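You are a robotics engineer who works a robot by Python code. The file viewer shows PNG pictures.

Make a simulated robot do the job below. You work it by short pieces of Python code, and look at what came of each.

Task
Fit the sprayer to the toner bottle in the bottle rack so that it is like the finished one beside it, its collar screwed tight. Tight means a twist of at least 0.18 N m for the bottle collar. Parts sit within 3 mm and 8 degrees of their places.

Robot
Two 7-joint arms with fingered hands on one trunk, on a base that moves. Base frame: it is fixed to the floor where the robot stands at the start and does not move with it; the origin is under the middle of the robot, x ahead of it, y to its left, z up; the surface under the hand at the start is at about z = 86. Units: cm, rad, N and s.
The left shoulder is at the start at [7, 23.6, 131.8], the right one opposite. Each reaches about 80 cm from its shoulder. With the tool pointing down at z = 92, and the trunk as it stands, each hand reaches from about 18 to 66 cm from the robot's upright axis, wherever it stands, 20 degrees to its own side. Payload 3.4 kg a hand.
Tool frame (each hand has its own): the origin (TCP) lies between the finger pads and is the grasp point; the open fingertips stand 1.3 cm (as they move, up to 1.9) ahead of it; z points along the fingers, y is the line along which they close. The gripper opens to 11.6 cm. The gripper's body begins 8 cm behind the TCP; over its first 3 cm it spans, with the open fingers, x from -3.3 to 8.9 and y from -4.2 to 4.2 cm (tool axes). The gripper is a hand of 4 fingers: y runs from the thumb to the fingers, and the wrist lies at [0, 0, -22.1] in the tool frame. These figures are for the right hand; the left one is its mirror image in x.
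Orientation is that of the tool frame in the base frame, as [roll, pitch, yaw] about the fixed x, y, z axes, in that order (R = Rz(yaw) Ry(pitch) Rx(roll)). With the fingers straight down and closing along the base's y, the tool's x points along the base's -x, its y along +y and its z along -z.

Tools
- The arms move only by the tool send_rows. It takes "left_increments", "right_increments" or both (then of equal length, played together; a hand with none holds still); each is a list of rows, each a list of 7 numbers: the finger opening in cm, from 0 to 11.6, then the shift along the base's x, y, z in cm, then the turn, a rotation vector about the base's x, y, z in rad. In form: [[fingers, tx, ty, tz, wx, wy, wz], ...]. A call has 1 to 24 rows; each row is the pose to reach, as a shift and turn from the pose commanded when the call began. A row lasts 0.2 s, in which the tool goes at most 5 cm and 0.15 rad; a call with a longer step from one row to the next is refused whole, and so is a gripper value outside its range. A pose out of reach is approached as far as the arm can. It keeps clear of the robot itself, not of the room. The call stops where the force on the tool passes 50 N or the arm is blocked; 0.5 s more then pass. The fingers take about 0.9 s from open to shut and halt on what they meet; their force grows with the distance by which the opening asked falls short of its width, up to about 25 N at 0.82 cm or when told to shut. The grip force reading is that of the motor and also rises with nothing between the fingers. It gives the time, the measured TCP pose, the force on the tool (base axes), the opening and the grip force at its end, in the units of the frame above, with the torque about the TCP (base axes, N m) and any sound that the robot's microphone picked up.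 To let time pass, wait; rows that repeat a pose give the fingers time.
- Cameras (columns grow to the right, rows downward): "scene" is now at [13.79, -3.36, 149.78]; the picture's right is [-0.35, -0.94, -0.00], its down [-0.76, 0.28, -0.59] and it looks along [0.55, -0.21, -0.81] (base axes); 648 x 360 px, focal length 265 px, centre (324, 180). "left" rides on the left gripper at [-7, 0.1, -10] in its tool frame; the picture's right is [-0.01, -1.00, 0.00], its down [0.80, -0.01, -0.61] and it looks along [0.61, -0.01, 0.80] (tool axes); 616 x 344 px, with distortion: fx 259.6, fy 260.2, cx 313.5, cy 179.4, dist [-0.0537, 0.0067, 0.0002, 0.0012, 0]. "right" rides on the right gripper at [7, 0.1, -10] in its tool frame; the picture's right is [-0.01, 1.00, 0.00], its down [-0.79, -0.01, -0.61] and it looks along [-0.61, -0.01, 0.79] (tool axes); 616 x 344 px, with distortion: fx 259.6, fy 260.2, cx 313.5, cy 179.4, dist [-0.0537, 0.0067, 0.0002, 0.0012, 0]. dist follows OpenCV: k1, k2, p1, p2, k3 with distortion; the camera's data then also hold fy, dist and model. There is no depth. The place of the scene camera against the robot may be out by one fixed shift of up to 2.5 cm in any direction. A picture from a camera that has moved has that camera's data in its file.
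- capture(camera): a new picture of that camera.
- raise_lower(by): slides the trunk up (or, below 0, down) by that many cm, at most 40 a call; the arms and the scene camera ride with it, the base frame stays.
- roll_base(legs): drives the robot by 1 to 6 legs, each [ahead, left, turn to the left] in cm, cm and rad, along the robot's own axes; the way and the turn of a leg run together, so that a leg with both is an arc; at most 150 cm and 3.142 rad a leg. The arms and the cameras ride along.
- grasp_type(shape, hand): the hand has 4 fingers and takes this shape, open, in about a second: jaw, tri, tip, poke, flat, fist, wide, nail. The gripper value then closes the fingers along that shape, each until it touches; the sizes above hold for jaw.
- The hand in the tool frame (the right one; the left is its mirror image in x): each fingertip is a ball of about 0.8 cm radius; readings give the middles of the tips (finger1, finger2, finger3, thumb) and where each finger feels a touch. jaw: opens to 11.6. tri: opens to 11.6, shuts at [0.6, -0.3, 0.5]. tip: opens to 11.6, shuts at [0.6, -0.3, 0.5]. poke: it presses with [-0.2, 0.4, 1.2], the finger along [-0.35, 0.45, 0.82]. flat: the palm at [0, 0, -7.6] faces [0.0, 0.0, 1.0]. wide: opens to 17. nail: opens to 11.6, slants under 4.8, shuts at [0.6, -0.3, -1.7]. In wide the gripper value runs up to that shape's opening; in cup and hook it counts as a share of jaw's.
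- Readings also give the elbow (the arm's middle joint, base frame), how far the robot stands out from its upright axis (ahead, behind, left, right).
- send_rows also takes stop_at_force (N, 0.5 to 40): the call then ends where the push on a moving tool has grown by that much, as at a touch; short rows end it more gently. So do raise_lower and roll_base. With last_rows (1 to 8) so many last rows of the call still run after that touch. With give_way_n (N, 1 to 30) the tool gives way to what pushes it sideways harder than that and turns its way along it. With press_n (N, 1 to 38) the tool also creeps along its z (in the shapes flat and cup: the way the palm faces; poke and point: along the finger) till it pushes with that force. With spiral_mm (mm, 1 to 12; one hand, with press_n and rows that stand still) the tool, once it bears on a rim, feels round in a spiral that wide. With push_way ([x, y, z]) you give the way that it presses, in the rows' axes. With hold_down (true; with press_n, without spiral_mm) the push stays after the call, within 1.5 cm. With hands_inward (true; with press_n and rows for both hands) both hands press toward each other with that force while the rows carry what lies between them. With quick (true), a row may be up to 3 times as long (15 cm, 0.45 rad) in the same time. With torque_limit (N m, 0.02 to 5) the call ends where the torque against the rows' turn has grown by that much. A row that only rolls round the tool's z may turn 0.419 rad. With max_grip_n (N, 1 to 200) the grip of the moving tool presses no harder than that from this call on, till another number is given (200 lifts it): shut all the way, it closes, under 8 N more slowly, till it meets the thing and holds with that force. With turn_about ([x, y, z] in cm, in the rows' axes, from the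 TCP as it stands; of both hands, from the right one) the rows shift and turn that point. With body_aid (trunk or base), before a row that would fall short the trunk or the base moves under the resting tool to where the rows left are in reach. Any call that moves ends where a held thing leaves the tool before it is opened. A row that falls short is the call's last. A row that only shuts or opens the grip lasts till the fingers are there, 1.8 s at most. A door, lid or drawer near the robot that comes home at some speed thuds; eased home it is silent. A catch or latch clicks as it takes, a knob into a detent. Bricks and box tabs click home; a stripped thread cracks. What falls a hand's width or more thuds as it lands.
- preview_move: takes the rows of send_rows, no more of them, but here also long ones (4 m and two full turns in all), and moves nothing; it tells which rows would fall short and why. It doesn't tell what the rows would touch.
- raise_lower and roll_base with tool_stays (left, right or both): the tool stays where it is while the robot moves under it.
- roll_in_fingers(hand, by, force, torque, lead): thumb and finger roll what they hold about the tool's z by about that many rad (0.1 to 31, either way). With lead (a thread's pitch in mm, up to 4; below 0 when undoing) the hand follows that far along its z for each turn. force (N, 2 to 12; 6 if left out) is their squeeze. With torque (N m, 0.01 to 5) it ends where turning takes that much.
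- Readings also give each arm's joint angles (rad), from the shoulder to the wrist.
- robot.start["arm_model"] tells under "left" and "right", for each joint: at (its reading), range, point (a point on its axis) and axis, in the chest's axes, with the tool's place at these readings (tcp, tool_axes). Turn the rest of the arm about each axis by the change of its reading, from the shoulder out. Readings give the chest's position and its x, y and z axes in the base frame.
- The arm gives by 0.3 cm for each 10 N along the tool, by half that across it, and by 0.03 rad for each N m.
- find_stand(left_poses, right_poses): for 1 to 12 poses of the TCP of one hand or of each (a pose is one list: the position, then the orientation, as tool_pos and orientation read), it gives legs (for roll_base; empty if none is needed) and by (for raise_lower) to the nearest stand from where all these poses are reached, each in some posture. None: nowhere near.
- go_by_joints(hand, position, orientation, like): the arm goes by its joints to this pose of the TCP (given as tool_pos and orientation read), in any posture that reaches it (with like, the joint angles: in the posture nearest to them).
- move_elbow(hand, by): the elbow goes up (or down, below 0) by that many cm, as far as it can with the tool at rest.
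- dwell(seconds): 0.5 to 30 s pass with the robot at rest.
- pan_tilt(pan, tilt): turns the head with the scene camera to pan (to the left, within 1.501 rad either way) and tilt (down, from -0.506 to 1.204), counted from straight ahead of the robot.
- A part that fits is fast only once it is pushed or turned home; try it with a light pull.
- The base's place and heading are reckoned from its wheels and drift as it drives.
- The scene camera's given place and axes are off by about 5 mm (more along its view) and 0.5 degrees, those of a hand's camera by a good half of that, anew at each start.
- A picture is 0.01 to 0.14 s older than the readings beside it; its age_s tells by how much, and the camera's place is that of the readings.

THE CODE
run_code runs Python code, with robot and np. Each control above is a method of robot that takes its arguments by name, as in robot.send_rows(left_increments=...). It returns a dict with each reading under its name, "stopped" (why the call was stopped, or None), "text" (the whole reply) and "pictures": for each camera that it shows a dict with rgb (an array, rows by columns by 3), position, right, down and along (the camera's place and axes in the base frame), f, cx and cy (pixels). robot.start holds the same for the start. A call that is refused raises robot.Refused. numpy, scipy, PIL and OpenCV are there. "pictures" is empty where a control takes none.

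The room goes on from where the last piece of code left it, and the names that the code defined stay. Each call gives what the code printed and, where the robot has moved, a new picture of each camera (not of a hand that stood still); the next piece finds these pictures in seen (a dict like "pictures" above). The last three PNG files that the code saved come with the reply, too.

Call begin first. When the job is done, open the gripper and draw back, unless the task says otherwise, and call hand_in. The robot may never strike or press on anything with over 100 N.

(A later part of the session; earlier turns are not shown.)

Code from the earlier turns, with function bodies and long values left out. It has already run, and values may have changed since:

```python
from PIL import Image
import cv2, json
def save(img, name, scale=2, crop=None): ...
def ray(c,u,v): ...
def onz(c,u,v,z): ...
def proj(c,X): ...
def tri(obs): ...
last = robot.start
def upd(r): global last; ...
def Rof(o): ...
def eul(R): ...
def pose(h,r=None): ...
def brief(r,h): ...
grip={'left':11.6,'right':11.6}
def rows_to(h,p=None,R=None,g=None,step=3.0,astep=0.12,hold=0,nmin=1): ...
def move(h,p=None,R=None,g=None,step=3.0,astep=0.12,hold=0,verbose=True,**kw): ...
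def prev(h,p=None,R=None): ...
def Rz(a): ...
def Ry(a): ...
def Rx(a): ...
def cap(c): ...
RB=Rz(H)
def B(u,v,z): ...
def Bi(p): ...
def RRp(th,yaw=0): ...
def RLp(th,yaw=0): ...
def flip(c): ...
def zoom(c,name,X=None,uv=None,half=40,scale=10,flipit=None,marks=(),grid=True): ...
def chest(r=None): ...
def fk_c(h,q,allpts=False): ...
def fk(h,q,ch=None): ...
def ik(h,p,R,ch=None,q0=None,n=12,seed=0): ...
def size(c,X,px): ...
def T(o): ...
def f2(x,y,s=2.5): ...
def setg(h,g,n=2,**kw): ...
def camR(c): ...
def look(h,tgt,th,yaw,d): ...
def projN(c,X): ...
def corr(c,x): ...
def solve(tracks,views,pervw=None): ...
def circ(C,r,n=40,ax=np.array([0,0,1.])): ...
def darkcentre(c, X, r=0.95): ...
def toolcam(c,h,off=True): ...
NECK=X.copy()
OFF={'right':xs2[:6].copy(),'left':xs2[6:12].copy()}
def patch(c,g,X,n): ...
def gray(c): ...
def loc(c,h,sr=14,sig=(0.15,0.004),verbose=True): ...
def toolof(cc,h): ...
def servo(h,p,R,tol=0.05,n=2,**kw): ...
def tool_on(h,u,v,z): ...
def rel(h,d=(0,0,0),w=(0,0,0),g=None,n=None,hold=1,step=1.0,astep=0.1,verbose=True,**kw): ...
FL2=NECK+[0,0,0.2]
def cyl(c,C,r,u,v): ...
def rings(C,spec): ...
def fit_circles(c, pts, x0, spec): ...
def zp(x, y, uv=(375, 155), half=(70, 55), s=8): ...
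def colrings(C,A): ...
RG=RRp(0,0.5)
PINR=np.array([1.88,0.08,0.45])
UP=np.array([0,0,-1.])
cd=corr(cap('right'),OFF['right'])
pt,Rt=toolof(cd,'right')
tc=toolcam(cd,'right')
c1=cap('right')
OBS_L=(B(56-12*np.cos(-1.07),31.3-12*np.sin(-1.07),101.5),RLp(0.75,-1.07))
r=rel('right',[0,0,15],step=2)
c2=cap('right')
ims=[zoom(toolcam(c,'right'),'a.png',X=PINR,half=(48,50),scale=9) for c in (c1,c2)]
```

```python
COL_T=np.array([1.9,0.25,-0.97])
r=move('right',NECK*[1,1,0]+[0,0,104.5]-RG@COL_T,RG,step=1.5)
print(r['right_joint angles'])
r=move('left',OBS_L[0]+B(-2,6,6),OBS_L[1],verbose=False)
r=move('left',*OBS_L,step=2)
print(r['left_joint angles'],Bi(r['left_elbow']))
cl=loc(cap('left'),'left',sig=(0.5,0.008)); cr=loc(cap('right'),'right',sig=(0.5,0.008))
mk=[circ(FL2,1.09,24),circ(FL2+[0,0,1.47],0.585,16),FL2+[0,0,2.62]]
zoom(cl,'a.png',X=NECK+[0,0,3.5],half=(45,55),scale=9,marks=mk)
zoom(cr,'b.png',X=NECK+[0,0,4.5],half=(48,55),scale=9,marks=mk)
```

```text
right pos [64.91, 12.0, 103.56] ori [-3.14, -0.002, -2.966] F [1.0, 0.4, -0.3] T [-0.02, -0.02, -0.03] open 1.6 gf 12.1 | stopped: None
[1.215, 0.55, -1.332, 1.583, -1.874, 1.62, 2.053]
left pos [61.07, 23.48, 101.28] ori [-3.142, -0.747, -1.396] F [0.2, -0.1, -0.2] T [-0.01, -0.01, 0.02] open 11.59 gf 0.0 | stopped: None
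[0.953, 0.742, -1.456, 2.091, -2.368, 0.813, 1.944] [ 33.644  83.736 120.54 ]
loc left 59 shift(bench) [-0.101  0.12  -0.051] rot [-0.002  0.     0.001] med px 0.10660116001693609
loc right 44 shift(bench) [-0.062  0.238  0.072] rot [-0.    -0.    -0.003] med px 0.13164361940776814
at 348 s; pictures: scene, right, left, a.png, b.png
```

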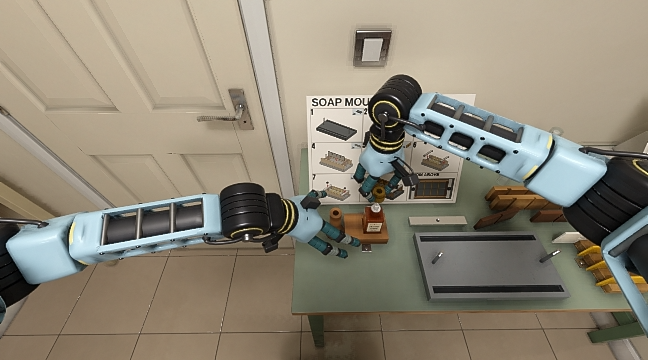

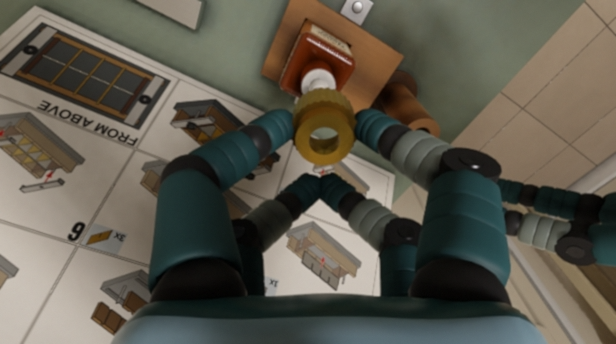

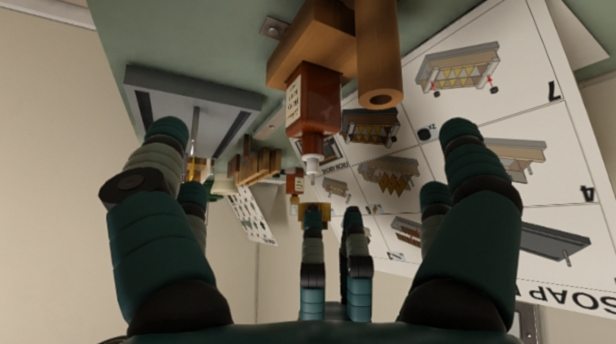

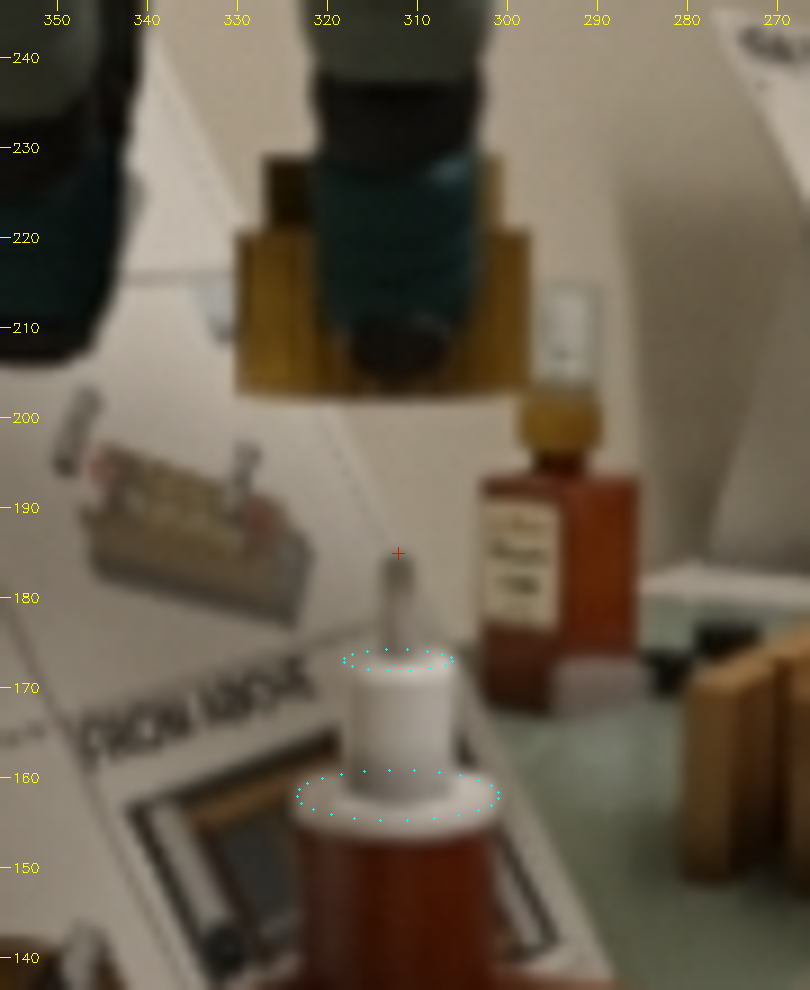

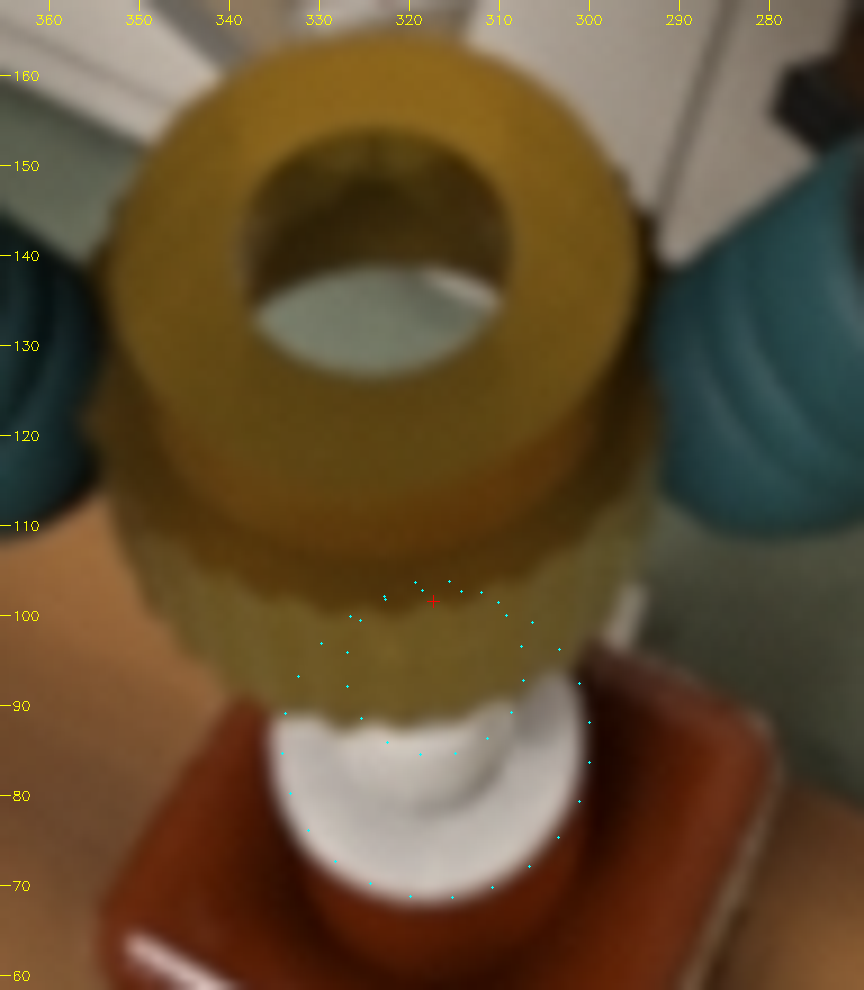

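```python
CT,e=tri([(cr,323.4,140.5),(cl,313.8,229)]); print('collar top',Bi(CT),e)
PF,e=tri([(cr,318.0,85.5),(cl,312.2,157.5)]); print('flange',Bi(PF),e)
pt,Rt=toolof(cr,'right'); print('collar in tool',Rt.T@(CT-pt),'tool z',RB.T@Rt[:,2])
d=(PF-CT)*[1,1,0]; print(Bi(d))
rel('right',d,n=1,hold=2,verbose=False)
r=rel('right',[0,0,100.9-CT[2]],step=0.4,stop_at_force=2.5,hold=2)
cl=loc(cap('left'),'left',sig=(0.5,0.008)); cr=loc(cap('right'),'right',sig=(0.5,0.008))
pt,Rt=toolof(cr,'right')
mk=[circ(PF,1.09,24),circ(PF+[0,0,1.47],0.585,16),PF+[0,0,2.62]]
mk2=colrings(PF*[1,1,0]+[0,0,100.9],np.array([0,0,1.]))
zoom(cl,'a.png',X=NECK+[0,0,1.5],half=(35,35),scale=13,marks=mk+mk2)
zoom(cr,'b.png',X=NECK+[0,0,2.5],half=(48,55),scale=9,marks=mk+mk2)
```

```text
collar top [ 56.031  31.58  104.202] [0.0, 0.0]
flange [55.957 31.357 97.411] [0.02, 0.02]
collar in tool [ 1.752  0.198 -0.714] tool z [ 0.003 -0.002 -1.   ]
[-0.074 -0.223  0.   ]
right pos [64.71, 11.8, 100.31] ori [-3.14, 0.002, -2.965] F [-0.4, 0.1, 0.2] T [0.04, 0.02, -0.04] open 1.46 gf 11.7 | stopped: None
loc left 50 shift(bench) [-0.139  0.136 -0.029] rot [-0.002  0.001  0.001] med px 0.10155140525063189
loc right 31 shift(bench) [-0.109  0.331 -0.11 ] rot [-0.003 -0.002 -0.003] med px 0.12086434453685513
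at 351 s; pictures: scene, right, a.png, b.png
```

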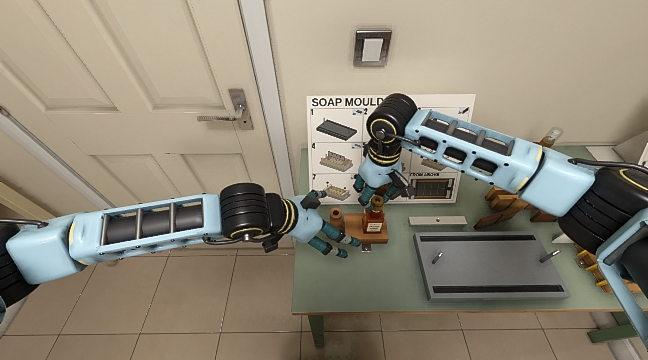

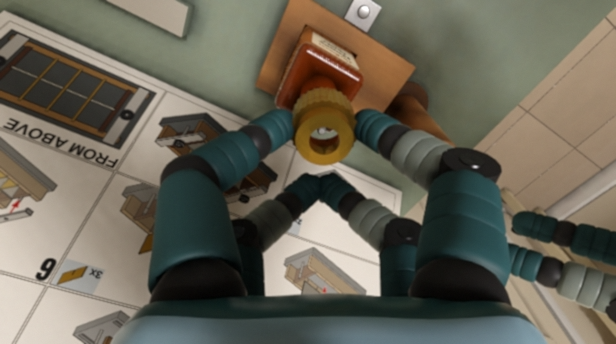

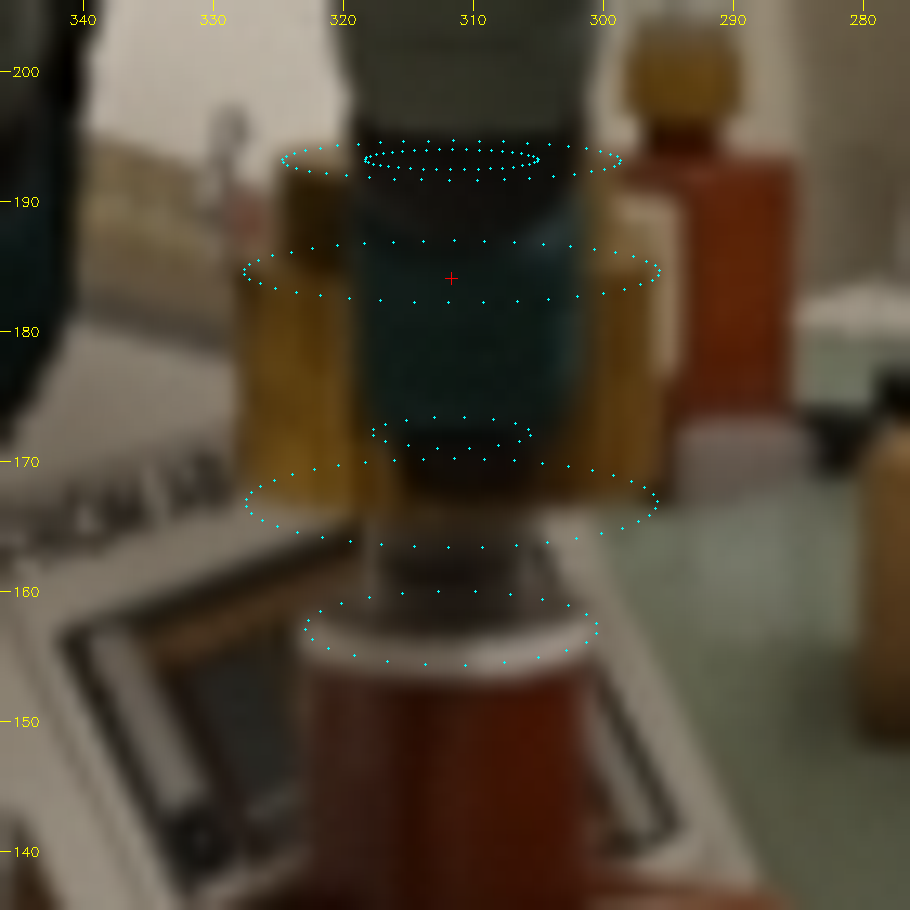

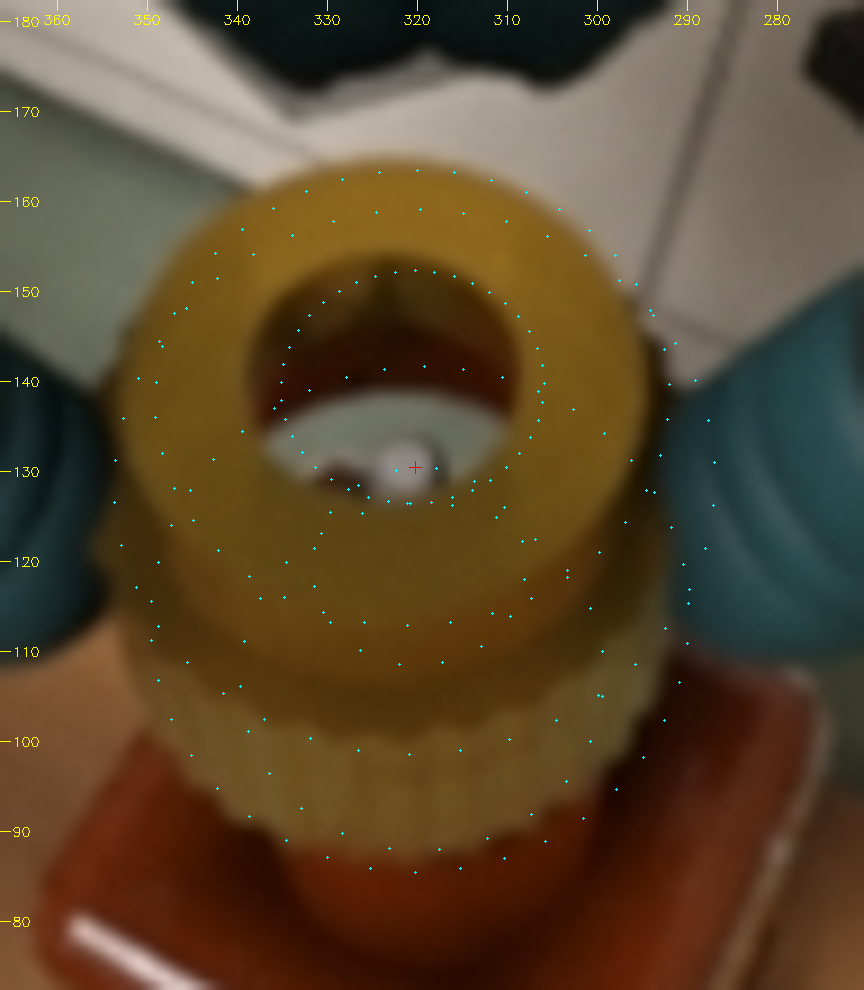

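```python
rel('right',Rt@np.array([0,-0.07,0]),n=1,hold=2,verbose=False)
r=rel('right',[0,0,-2.4],n=23,stop_at_force=3,hold=1)
r=upd(robot.dwell(seconds=1)); print(r['right_mean force'],r['right_touch'],r['right_tool_pos'])
cl=loc(cap('left'),'left',sig=(0.5,0.008)); cr=loc(cap('right'),'right',sig=(0.5,0.008))
pt,Rt=toolof(cr,'right'); print(Bi(pt))
mk2=colrings(PF*[1,1,0]+[0,0,pt[2]+0.75],np.array([0,0,1.]))
zoom(cl,'a.png',X=NECK+[0,0,0.5],half=(35,35),scale=13,marks=mk+mk2)
zoom(cr,'b.png',X=NECK+[0,0,1.5],half=(48,55),scale=9,marks=mk+mk2)
```

```text
right pos [64.77, 11.55, 98.23] ori [-3.14, 0.0, -2.965] F [-1.3, -0.4, 0.3] T [-0.01, 0.05, 0.0] open 1.46 gf 12.3 | stopped: stopped in row 24 (right hand): the force on the tool changed by as much as was asked; the commanded pose now lies on the row's line, as far along as the tool got
[-0.45, -0.2, 1.06] [[1.85, 1.64, 0.4], None, None, [1.93, -1.41, 0.41]] [64.77, 11.55, 98.21]
loc left 38 shift(bench) [-0.103  0.147 -0.031] rot [-0.002  0.     0.001] med px 0.0988962238199278
loc right 24 shift(bench) [-0.165  0.398 -0.166] rot [-0.004 -0.01  -0.002] med px 0.12900165755436888
[57.658 32.097 97.988]
at 359 s; pictures: scene, right, a.png, b.png
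```

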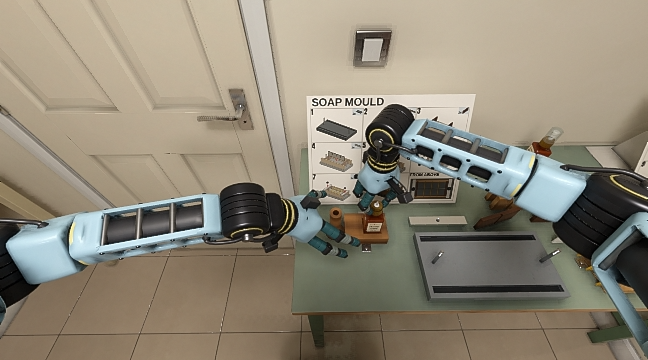

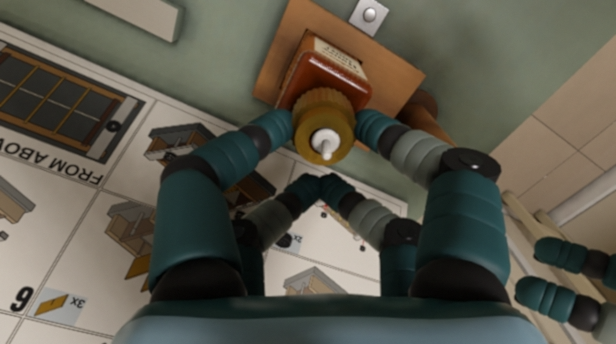

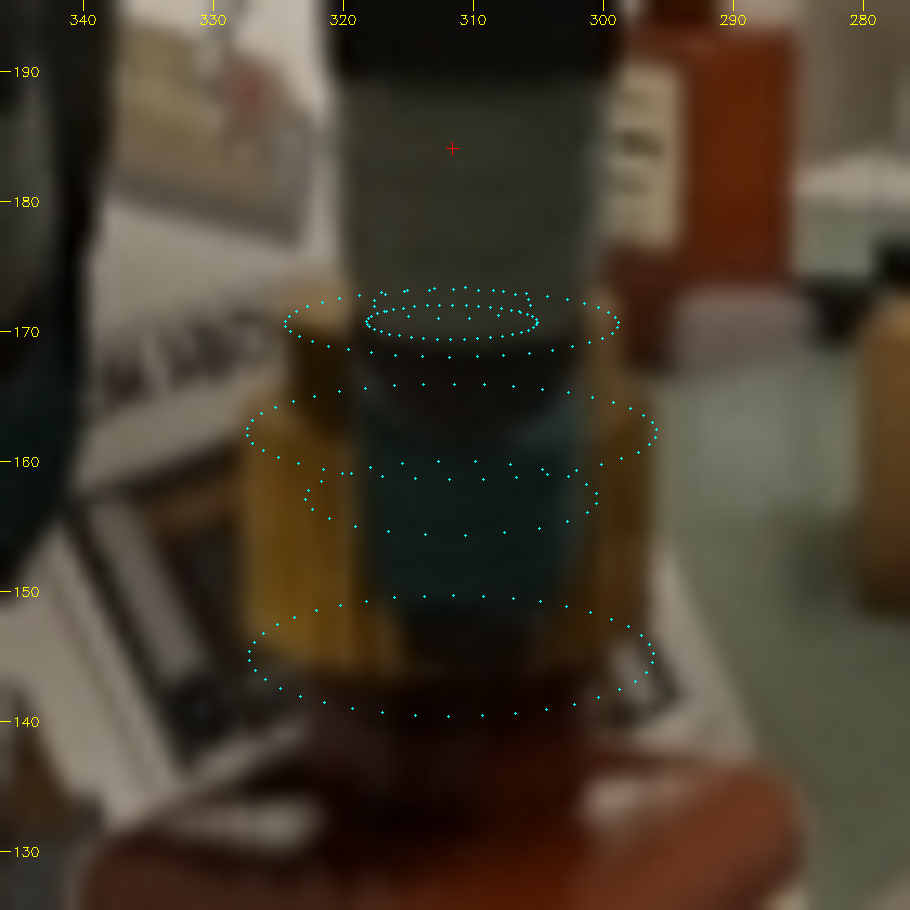

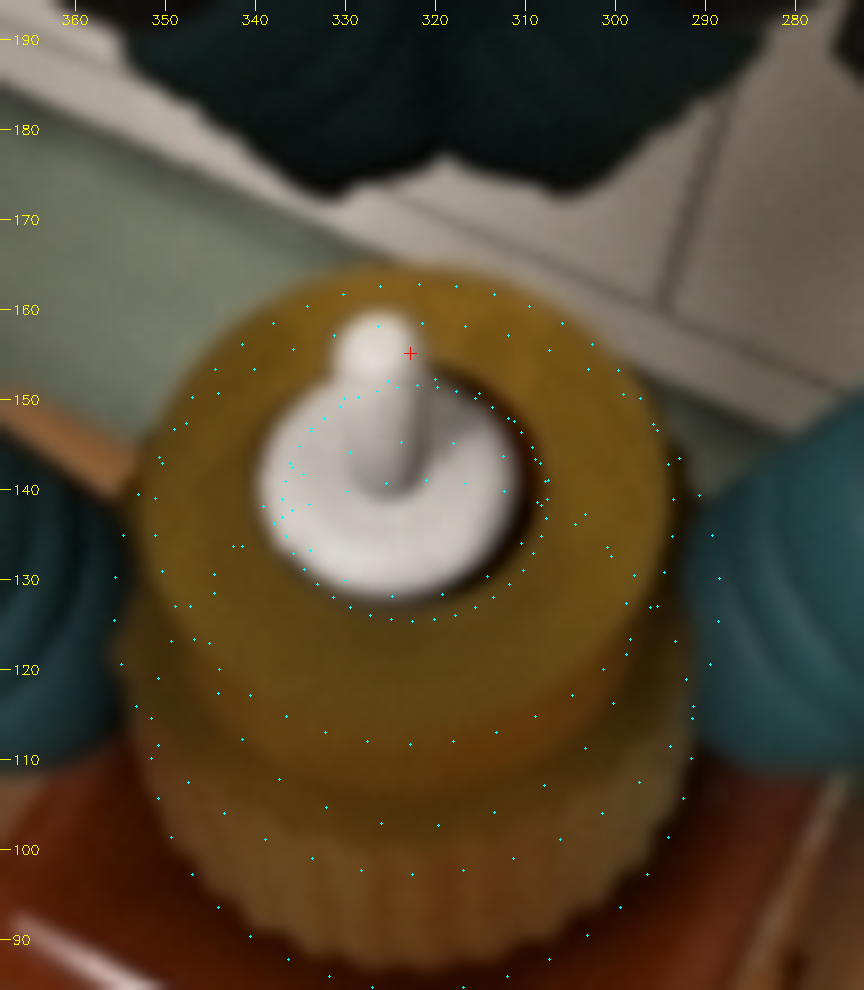

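```python
rel('right',Rt@np.array([0,0.06,0]),n=1,hold=2,verbose=False)
AX_T=np.array([1.85,0.14,0.4])
def status(r,h='right'):
    p,R=pose(h,r); a=p+R@AX_T
    print('axis',Bi(a),'j7',r[h+'_joint angles'][6],'F',r.get(h+'_mean force',r[h+'_wrist_force']),'T',r[h+'_wrist_torque'],'gf',r[h+'_finger_force'],'touch',r.get(h+'_touch'),'|',r['stopped'])
    for l in r['text'].split('\n'):
        if any(k in l for k in ('sound','heard','click','crack','thud','reach','sank','sunk','press')): print('   >>',l)
def turn(ang,step=0.1,dz=0.0,hold=2,h='right',**kw):
    n=int(np.ceil(abs(ang)/step)); p,R=pose(h)
    rows=[[float(grip[h]),0,0,float(dz*(i+1)/n),0,0,float(ang*(i+1)/n)] for i in range(n)]
    r=upd(robot.send_rows(**{h+'_increments':rows+[rows[-1]]*hold},turn_about=[float(x) for x in R@AX_T],**kw))
    status(r,h); return r
status(last)
r=turn(0.8,press_n=2,torque_limit=0.12)
print(r['text'])
```

```text
axis [56.002 30.86  97.81 ] j7 2.026 F [-0.81, 0.06, 1.32] T [0.01, 0.0, -0.02] gf 12.3 touch [[1.92, 1.59, 0.38], None, None, [1.85, -1.37, 0.33]] | None
axis [55.989 30.946 97.913] j7 1.815 F [-1.1, -1.2, 2.1] T [0.0, 0.03, 0.04] gf 11.9 touch [[1.71, 1.66, 0.46], None, None, [1.82, -1.28, 0.44]] | stopped in row 4 (right hand): the torque grew by the amount asked; the commanded pose is now the measured one
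clock: 360.5
left_tool_pos: [61.09, 23.48, 101.27]
left_orientation: [-3.142, -0.747, -1.396]
left_wrist_force: [-0.5, -0.5, 0.1]
left_wrist_torque: [0.01, -0.03, -0.03]
left_opening: 11.59
left_finger_force: 0.1
left_shape: tip
left_fingertips: [[-1.88, 6.63, 0.51], [1.89, 6.66, 0.51], [1.88, -6.62, 0.47], [-1.81, -6.63, 0.5]]
left_joint angles: [0.953, 0.742, -1.456, 2.089, -2.367, 0.813, 1.943]
left_elbow: [58.62, 68.61, 120.54]
right_tool_pos: [64.7, 12.04, 98.3]
right_orientation: [-3.141, -0.007, -2.742]
right_wrist_force: [-1.1, -1.2, 2.1]
right_wrist_torque: [0.0, 0.03, 0.04]
right_opening: 1.5
right_finger_force: 11.9
right_shape: tip
right_fingertips: [[1.93, 2.13, 0.44], [-1.91, 0.54, 0.41], [-1.86, -0.56, 0.4], [1.88, -1.88, 0.42]]
right_touch: [[1.71, 1.66, 0.46], -, -, [1.82, -1.28, 0.44]]
right_joint angles: [1.152, 0.529, -1.396, 1.524, -1.929, 1.517, 1.815]
right_elbow: [39.08, -3.88, 123.01]
right joints allow a turn about the tool's z of: [1.222, -4.887]
trunk travel left (down, up): [-83.7, 10.3]
robot x, y, heading: [21.75, 39.06, -0.33]
stands out: [54.8, 26.3, 46.3, 41.9]
chest position: [22.02, 39.02, 132.97]
chest axes: [[0.9461, -0.324, -0.0025], [0.324, 0.9461, 0.0001], [0.0024, -0.0009, 1.0]]
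head pan, tilt: [0.0, 0.901]
stopped in row 4 (right hand): the torque grew by the amount asked; the commanded pose is now the measured one
at 361 s; pictures: scene, right
```

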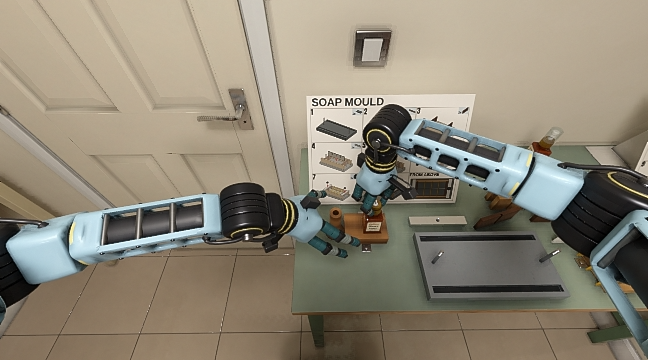

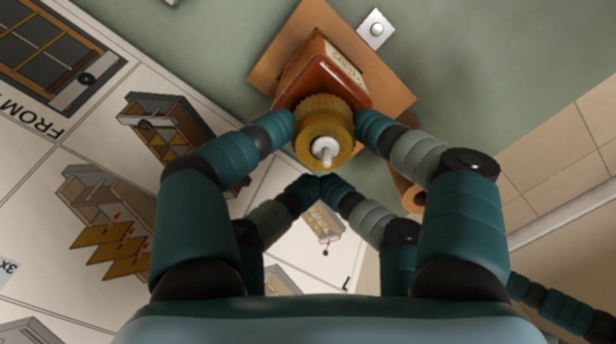

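```python
r=upd(robot.dwell(seconds=1)); status(r)
cl0=loc(cap('left'),'left',sig=(0.5,0.008))
r=turn(-1.0,step=0.05,press_n=3,torque_limit=0.15)
cl=loc(cap('left'),'left',sig=(0.5,0.008)); cr=corr(cap('right'),OFF['right'])
mk2=colrings(PF*[1,1,0]+[0,0,98.9],np.array([0,0,1.]))
a=zoom(cl0,'a.png',X=NECK+[0,0,0.5],half=(30,35),scale=12,marks=mk2[1:])
b=zoom(cl,'a.png',X=NECK+[0,0,0.5],half=(30,35),scale=12,marks=mk2[1:])
Image.fromarray(np.hstack([a,b])).save('a.png')
zoom(toolcam(cr,'right'),'b.png',X=PINR,half=(48,55),scale=8)
```

```text
axis [55.963 30.944 97.901] j7 1.822 F [-1.24, -0.88, 1.99] T [0.0, 0.02, 0.03] gf 12.0 touch [[1.73, 1.55, 0.4], None, None, [1.7, -1.36, 0.36]] | None
loc left 36 shift(bench) [-0.117  0.144 -0.023] rot [-0.002  0.     0.001] med px 0.10396898459336512
axis [56.103 30.943 97.654] j7 2.768 F [-0.96, 1.3, 3.16] T [0.05, 0.07, 0.06] gf 12.2 touch [[1.74, 1.59, 0.34], None, None, [1.74, -1.27, 0.42]] | None
loc left 42 shift(bench) [-0.12   0.164 -0.013] rot [-0.002 -0.     0.   ] med px 0.14942719270650429
at 366 s; pictures: scene, right, a.png, b.png
```

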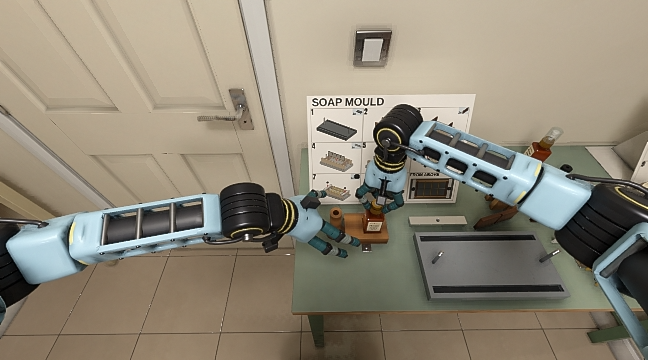

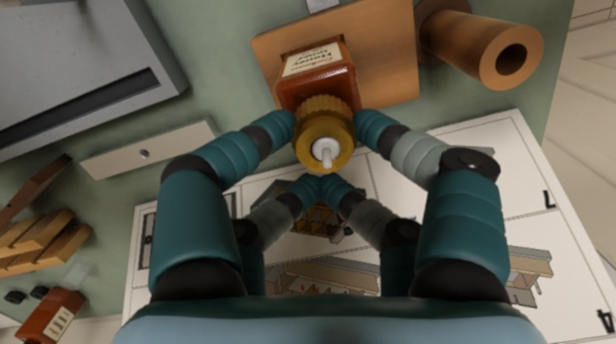

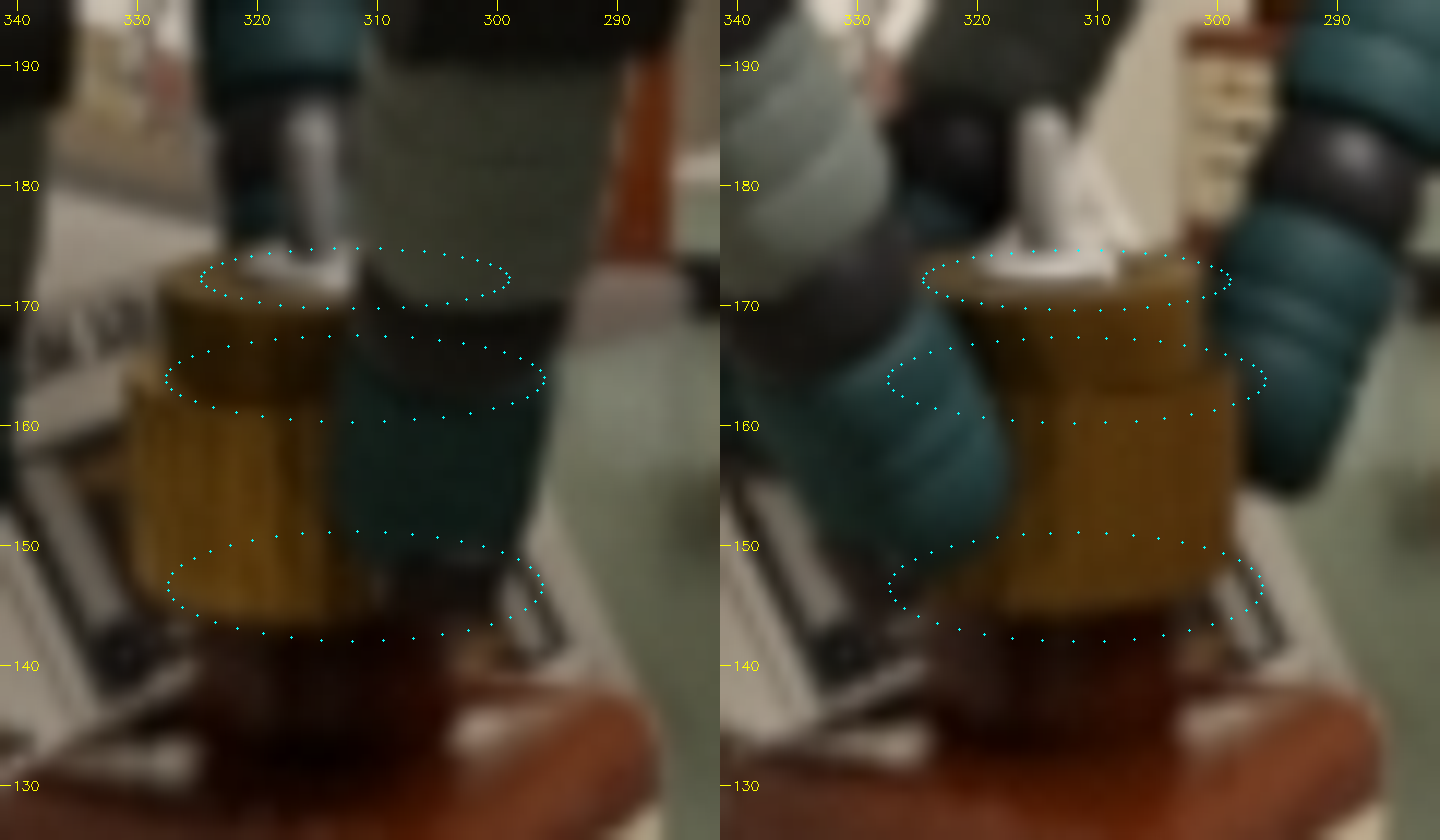

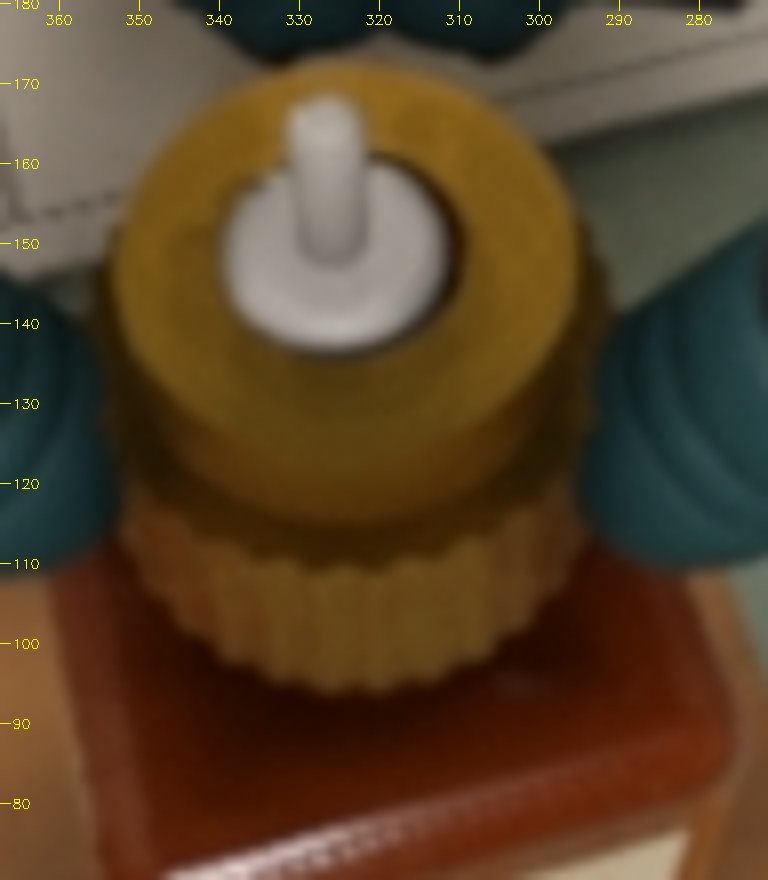

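```python
def release(h='right',g=5.0,g0=2.2):
    rows=[[float(x),0,0,0,0,0,0] for x in (g0,g0+0.5,g0+1.0,g0+1.6,g,g)]
    grip[h]=g
    r=upd(robot.send_rows(**{h+'_increments':rows})); return r
r=release(); status(r)
cl=loc(cap('left'),'left',sig=(0.5,0.008)); cr=loc(cap('right'),'right',sig=(0.5,0.008))
zoom(cl,'a.png',X=NECK+[0,0,0.5],half=(30,35),scale=12,marks=mk2[1:])
zoom(cr,'b.png',X=NECK+[0,0,0.5],half=(60,55),scale=8,marks=mk2)
pt,Rt=toolof(cr,'right'); print(Bi(pt+Rt@AX_T))
```

```text
axis [56.07  31.    97.668] j7 2.768 F [-0.04, 0.14, 0.49] T [0.04, 0.03, 0.0] gf 0.1 touch None | None
loc left 35 shift(bench) [-0.129  0.128 -0.025] rot [-0.002  0.001  0.   ] med px 0.15582308169175008
loc right 12 shift(bench) [-0.174  0.247  0.069] rot [-0.    -0.002 -0.003] med px 0.1360679209848854
[55.963 31.282 97.565]
at 369 s; pictures: scene, right, a.png, b.png
```

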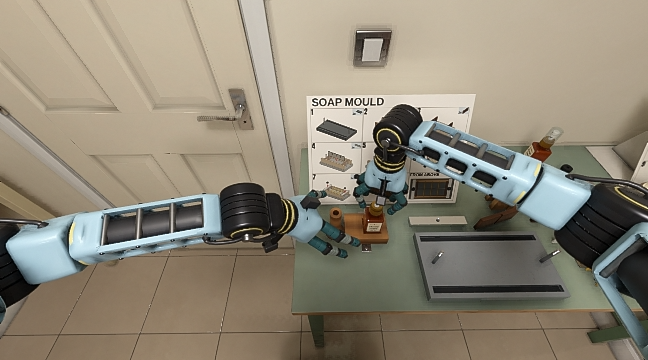

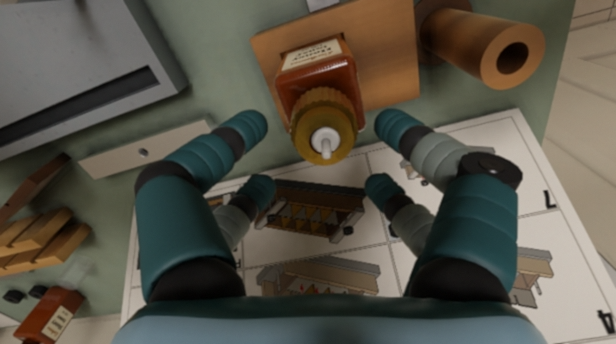

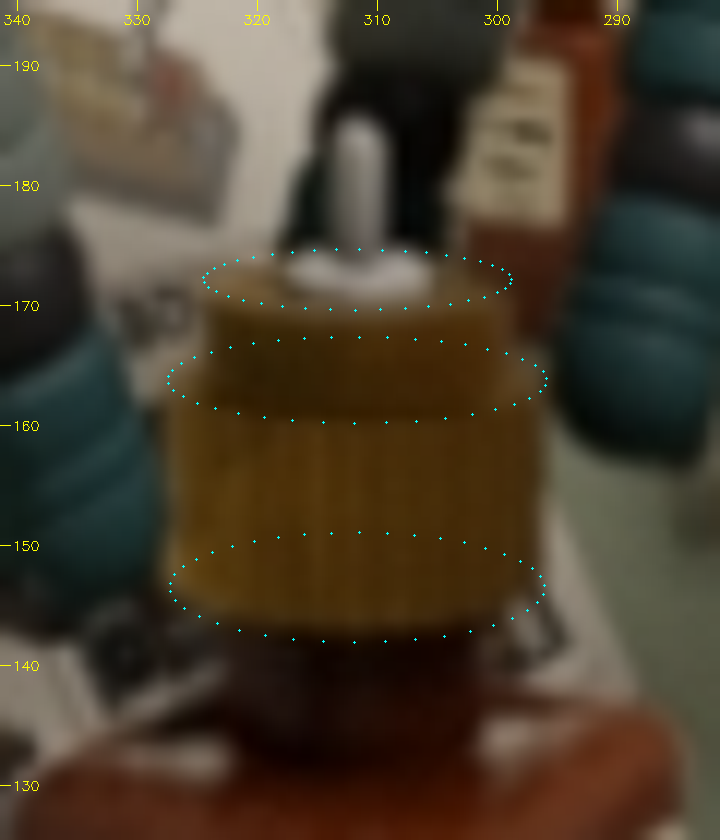

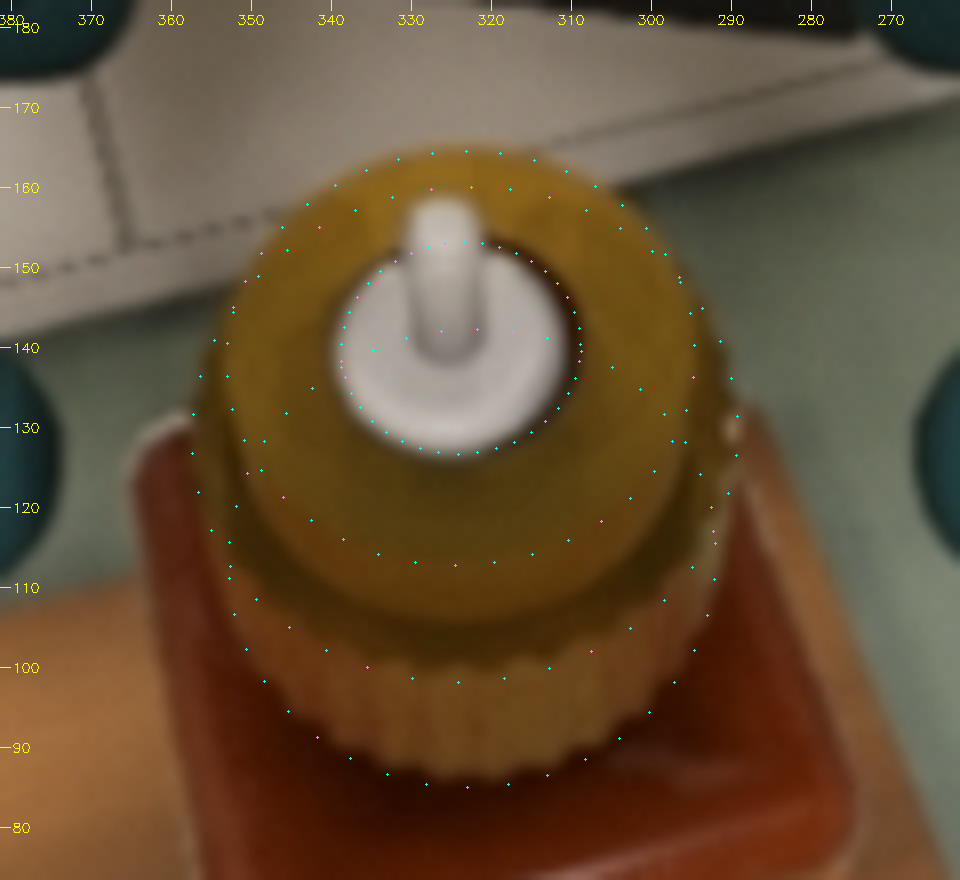

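```python
ZB=98.93
def find_axis(c,X0,z=ZB,r0=0.585,rng=0.5):
    g=np.arange(-1.4,1.401,0.025); gx,gy=np.meshgrid(g,g)
    Pp=np.array([X0[0],X0[1],z])+np.stack([gx,gy,0*gx],-1)
    uv=projN(c,Pp)[0].astype(np.float32)
    im=cv2.remap(np.asarray(c['rgb'])[...,2].astype(np.float32),uv[...,0],uv[...,1],cv2.INTER_CUBIC)
    k=np.arange(-0.85,0.851,0.025); kx,ky=np.meshgrid(k,k); rr=np.hypot(kx,ky)
    tocam=(c['position']-Pp[56,56])[:2]; tocam/=np.linalg.norm(tocam)
    cs=(kx*tocam[0]+ky*tocam[1])/np.maximum(rr,1e-6)
    sel=(cs<0.25)&(cs>-0.8)      # the flanks and far shoulders: not the near wall, not the stem
    inn=(rr>r0-0.14)&(rr<r0-0.02)&sel; out=(rr>r0+0.02)&(rr<r0+0.14)&sel
    K=(inn/inn.sum()-out/out.sum()).astype(np.float32)
    res=cv2.matchTemplate(im,K,cv2.TM_CCORR); _,mv,_,(mx,my)=cv2.minMaxLoc(res)
    return np.array([X0[0]+g[mx+34],X0[1]+g[my+34],z]),mv
AX_T=np.array([1.92,0.12,0.4])
def centre(zt=None,show=None):
    c=corr(cap('right'),OFF['right']); pt,Rt=toolof(c,'right')
    a=pt+Rt@AX_T; X,mv=find_axis(c,a)
    d=(X-a)*[1,1,0]
    print('axis seen',Bi(X),'in tool',Rt.T@(X-pt),'score',round(mv),'tcp z',round(pt[2],2),'tilt',Rt[:2,2])
    if show: zoom(c,show,X=X-[0,0,1],half=(60,55),scale=7,marks=[circ(X,0.585,30),circ(X,1.23,40),X+[0,0,1.15]])
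    if zt is not None: d[2]=zt-pt[2]
    return d,Rt
print(centre()[0])
r=turn(1.45,step=0.12,hold=0); r=turn(1.45,step=0.12)
d,Rt=centre(98.05,'a.png'); print(d)
```

```text
axis seen [56.1   31.207 98.93 ] in tool [ 1.932  0.265 -1.035] score 124 tcp z 97.89 tilt [-0.001  0.   ]
[0.075 0.125 0.   ]
axis [55.995 31.069 97.606] j7 1.407 F [0.3, 0.0, -0.6] T [0.0, -0.01, 0.01] gf 0.1 touch None | None
axis [55.983 31.065 97.666] j7 0.035 F [-0.35, 0.06, -0.07] T [0.01, 0.0, 0.0] gf 0.0 touch None | None
axis seen [56.152 31.007 98.93 ] in tool [ 2.252  0.045 -1.019] score 41 tcp z 97.91 tilt [0.001 0.001]
[ 0.275 -0.2    0.138]
at 375 s; pictures: scene, right, a.png
```

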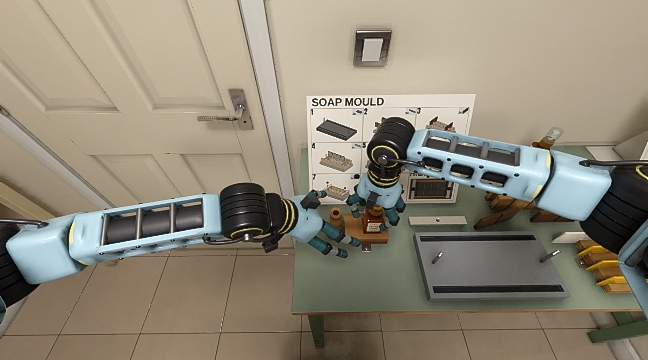

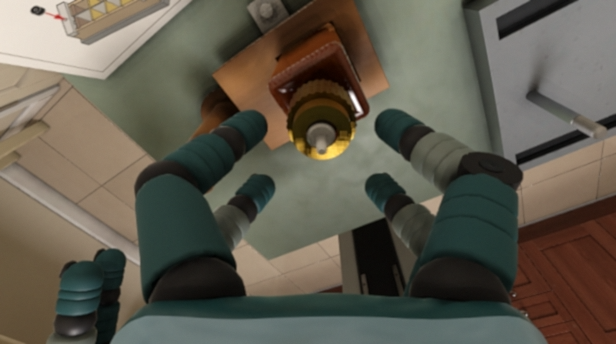

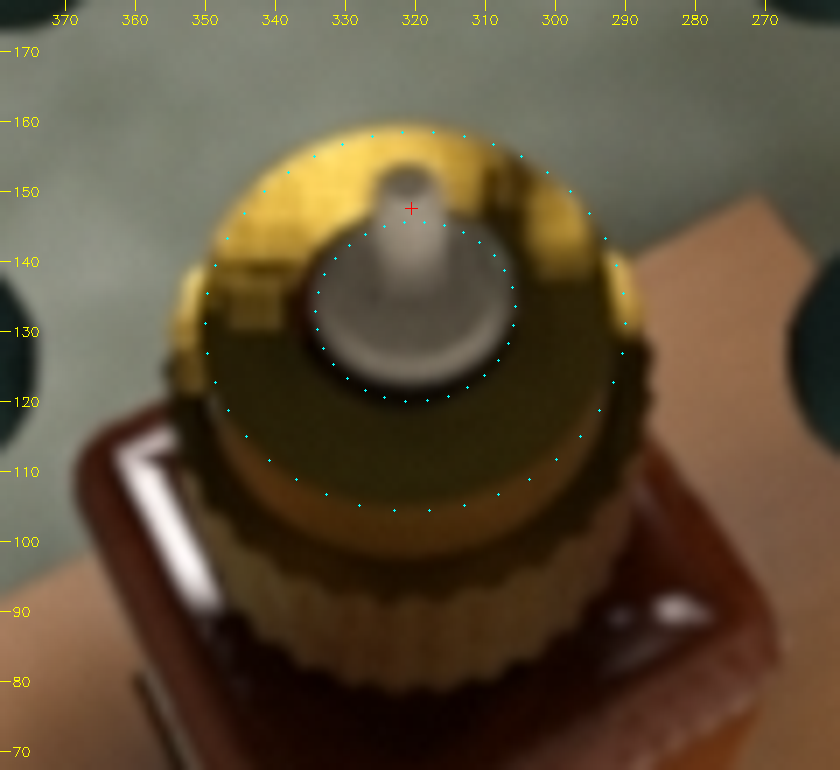

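```python
rel('right',B(0.17,-0.04,0.15),n=1,hold=2,verbose=False)
def close(h='right',f=12,n=6):
    grip[h]=0.0
    return upd(robot.send_rows(**{h+'_increments':[[0,0,0,0,0,0,0]]*n},max_grip_n=f))
r=setg('right',3.8,3)
r=close(f=9); status(r)
ims=[zoom(toolcam(cap('right'),'right'),'a.png',X=PINR,half=(45,50),scale=6,marks=[circ([1.92,0.12,-0.9],1.23,40)])]
for i in range(2):
    r=turn(-1.4,step=0.07,press_n=2.5,torque_limit=0.16)
    ims.append(zoom(toolcam(cap('right'),'right'),'a.png',X=PINR,half=(45,50),scale=6,marks=[circ([1.92,0.12,-0.9],1.23,40)]))
    if r['stopped']: break
Image.fromarray(np.hstack(ims)).save('a.png')
cl=loc(cap('left'),'left',sig=(0.5,0.008))
zoom(cl,'b.png',X=NECK+[0,0,0.5],half=(30,35),scale=12,marks=mk2[1:])
```

```text
axis [56.11  31.116 97.756] j7 0.031 F [-0.26, -0.16, 0.2] T [0.01, 0.01, -0.03] gf 9.0 touch [[1.81, 1.52, 0.54], None, None, [1.88, -1.47, 0.44]] | None
axis [56.304 31.076 97.476] j7 1.353 F [1.13, 0.5, 3.04] T [0.0, 0.03, 0.03] gf 8.7 touch [[1.78, 1.47, 0.51], None, None, [1.94, -1.5, 0.38]] | None
axis [56.186 31.074 97.609] j7 2.651 F [1.66, 0.55, 2.31] T [0.0, 0.03, 0.04] gf 9.3 touch [[1.81, 1.64, 0.48], None, None, [1.89, -1.4, 0.4]] | None
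loc left 34 shift(bench) [-0.107  0.123 -0.029] rot [-0.002  0.001  0.001] med px 0.13370977982567922
at 389 s; pictures: scene, right, a.png, b.png
```

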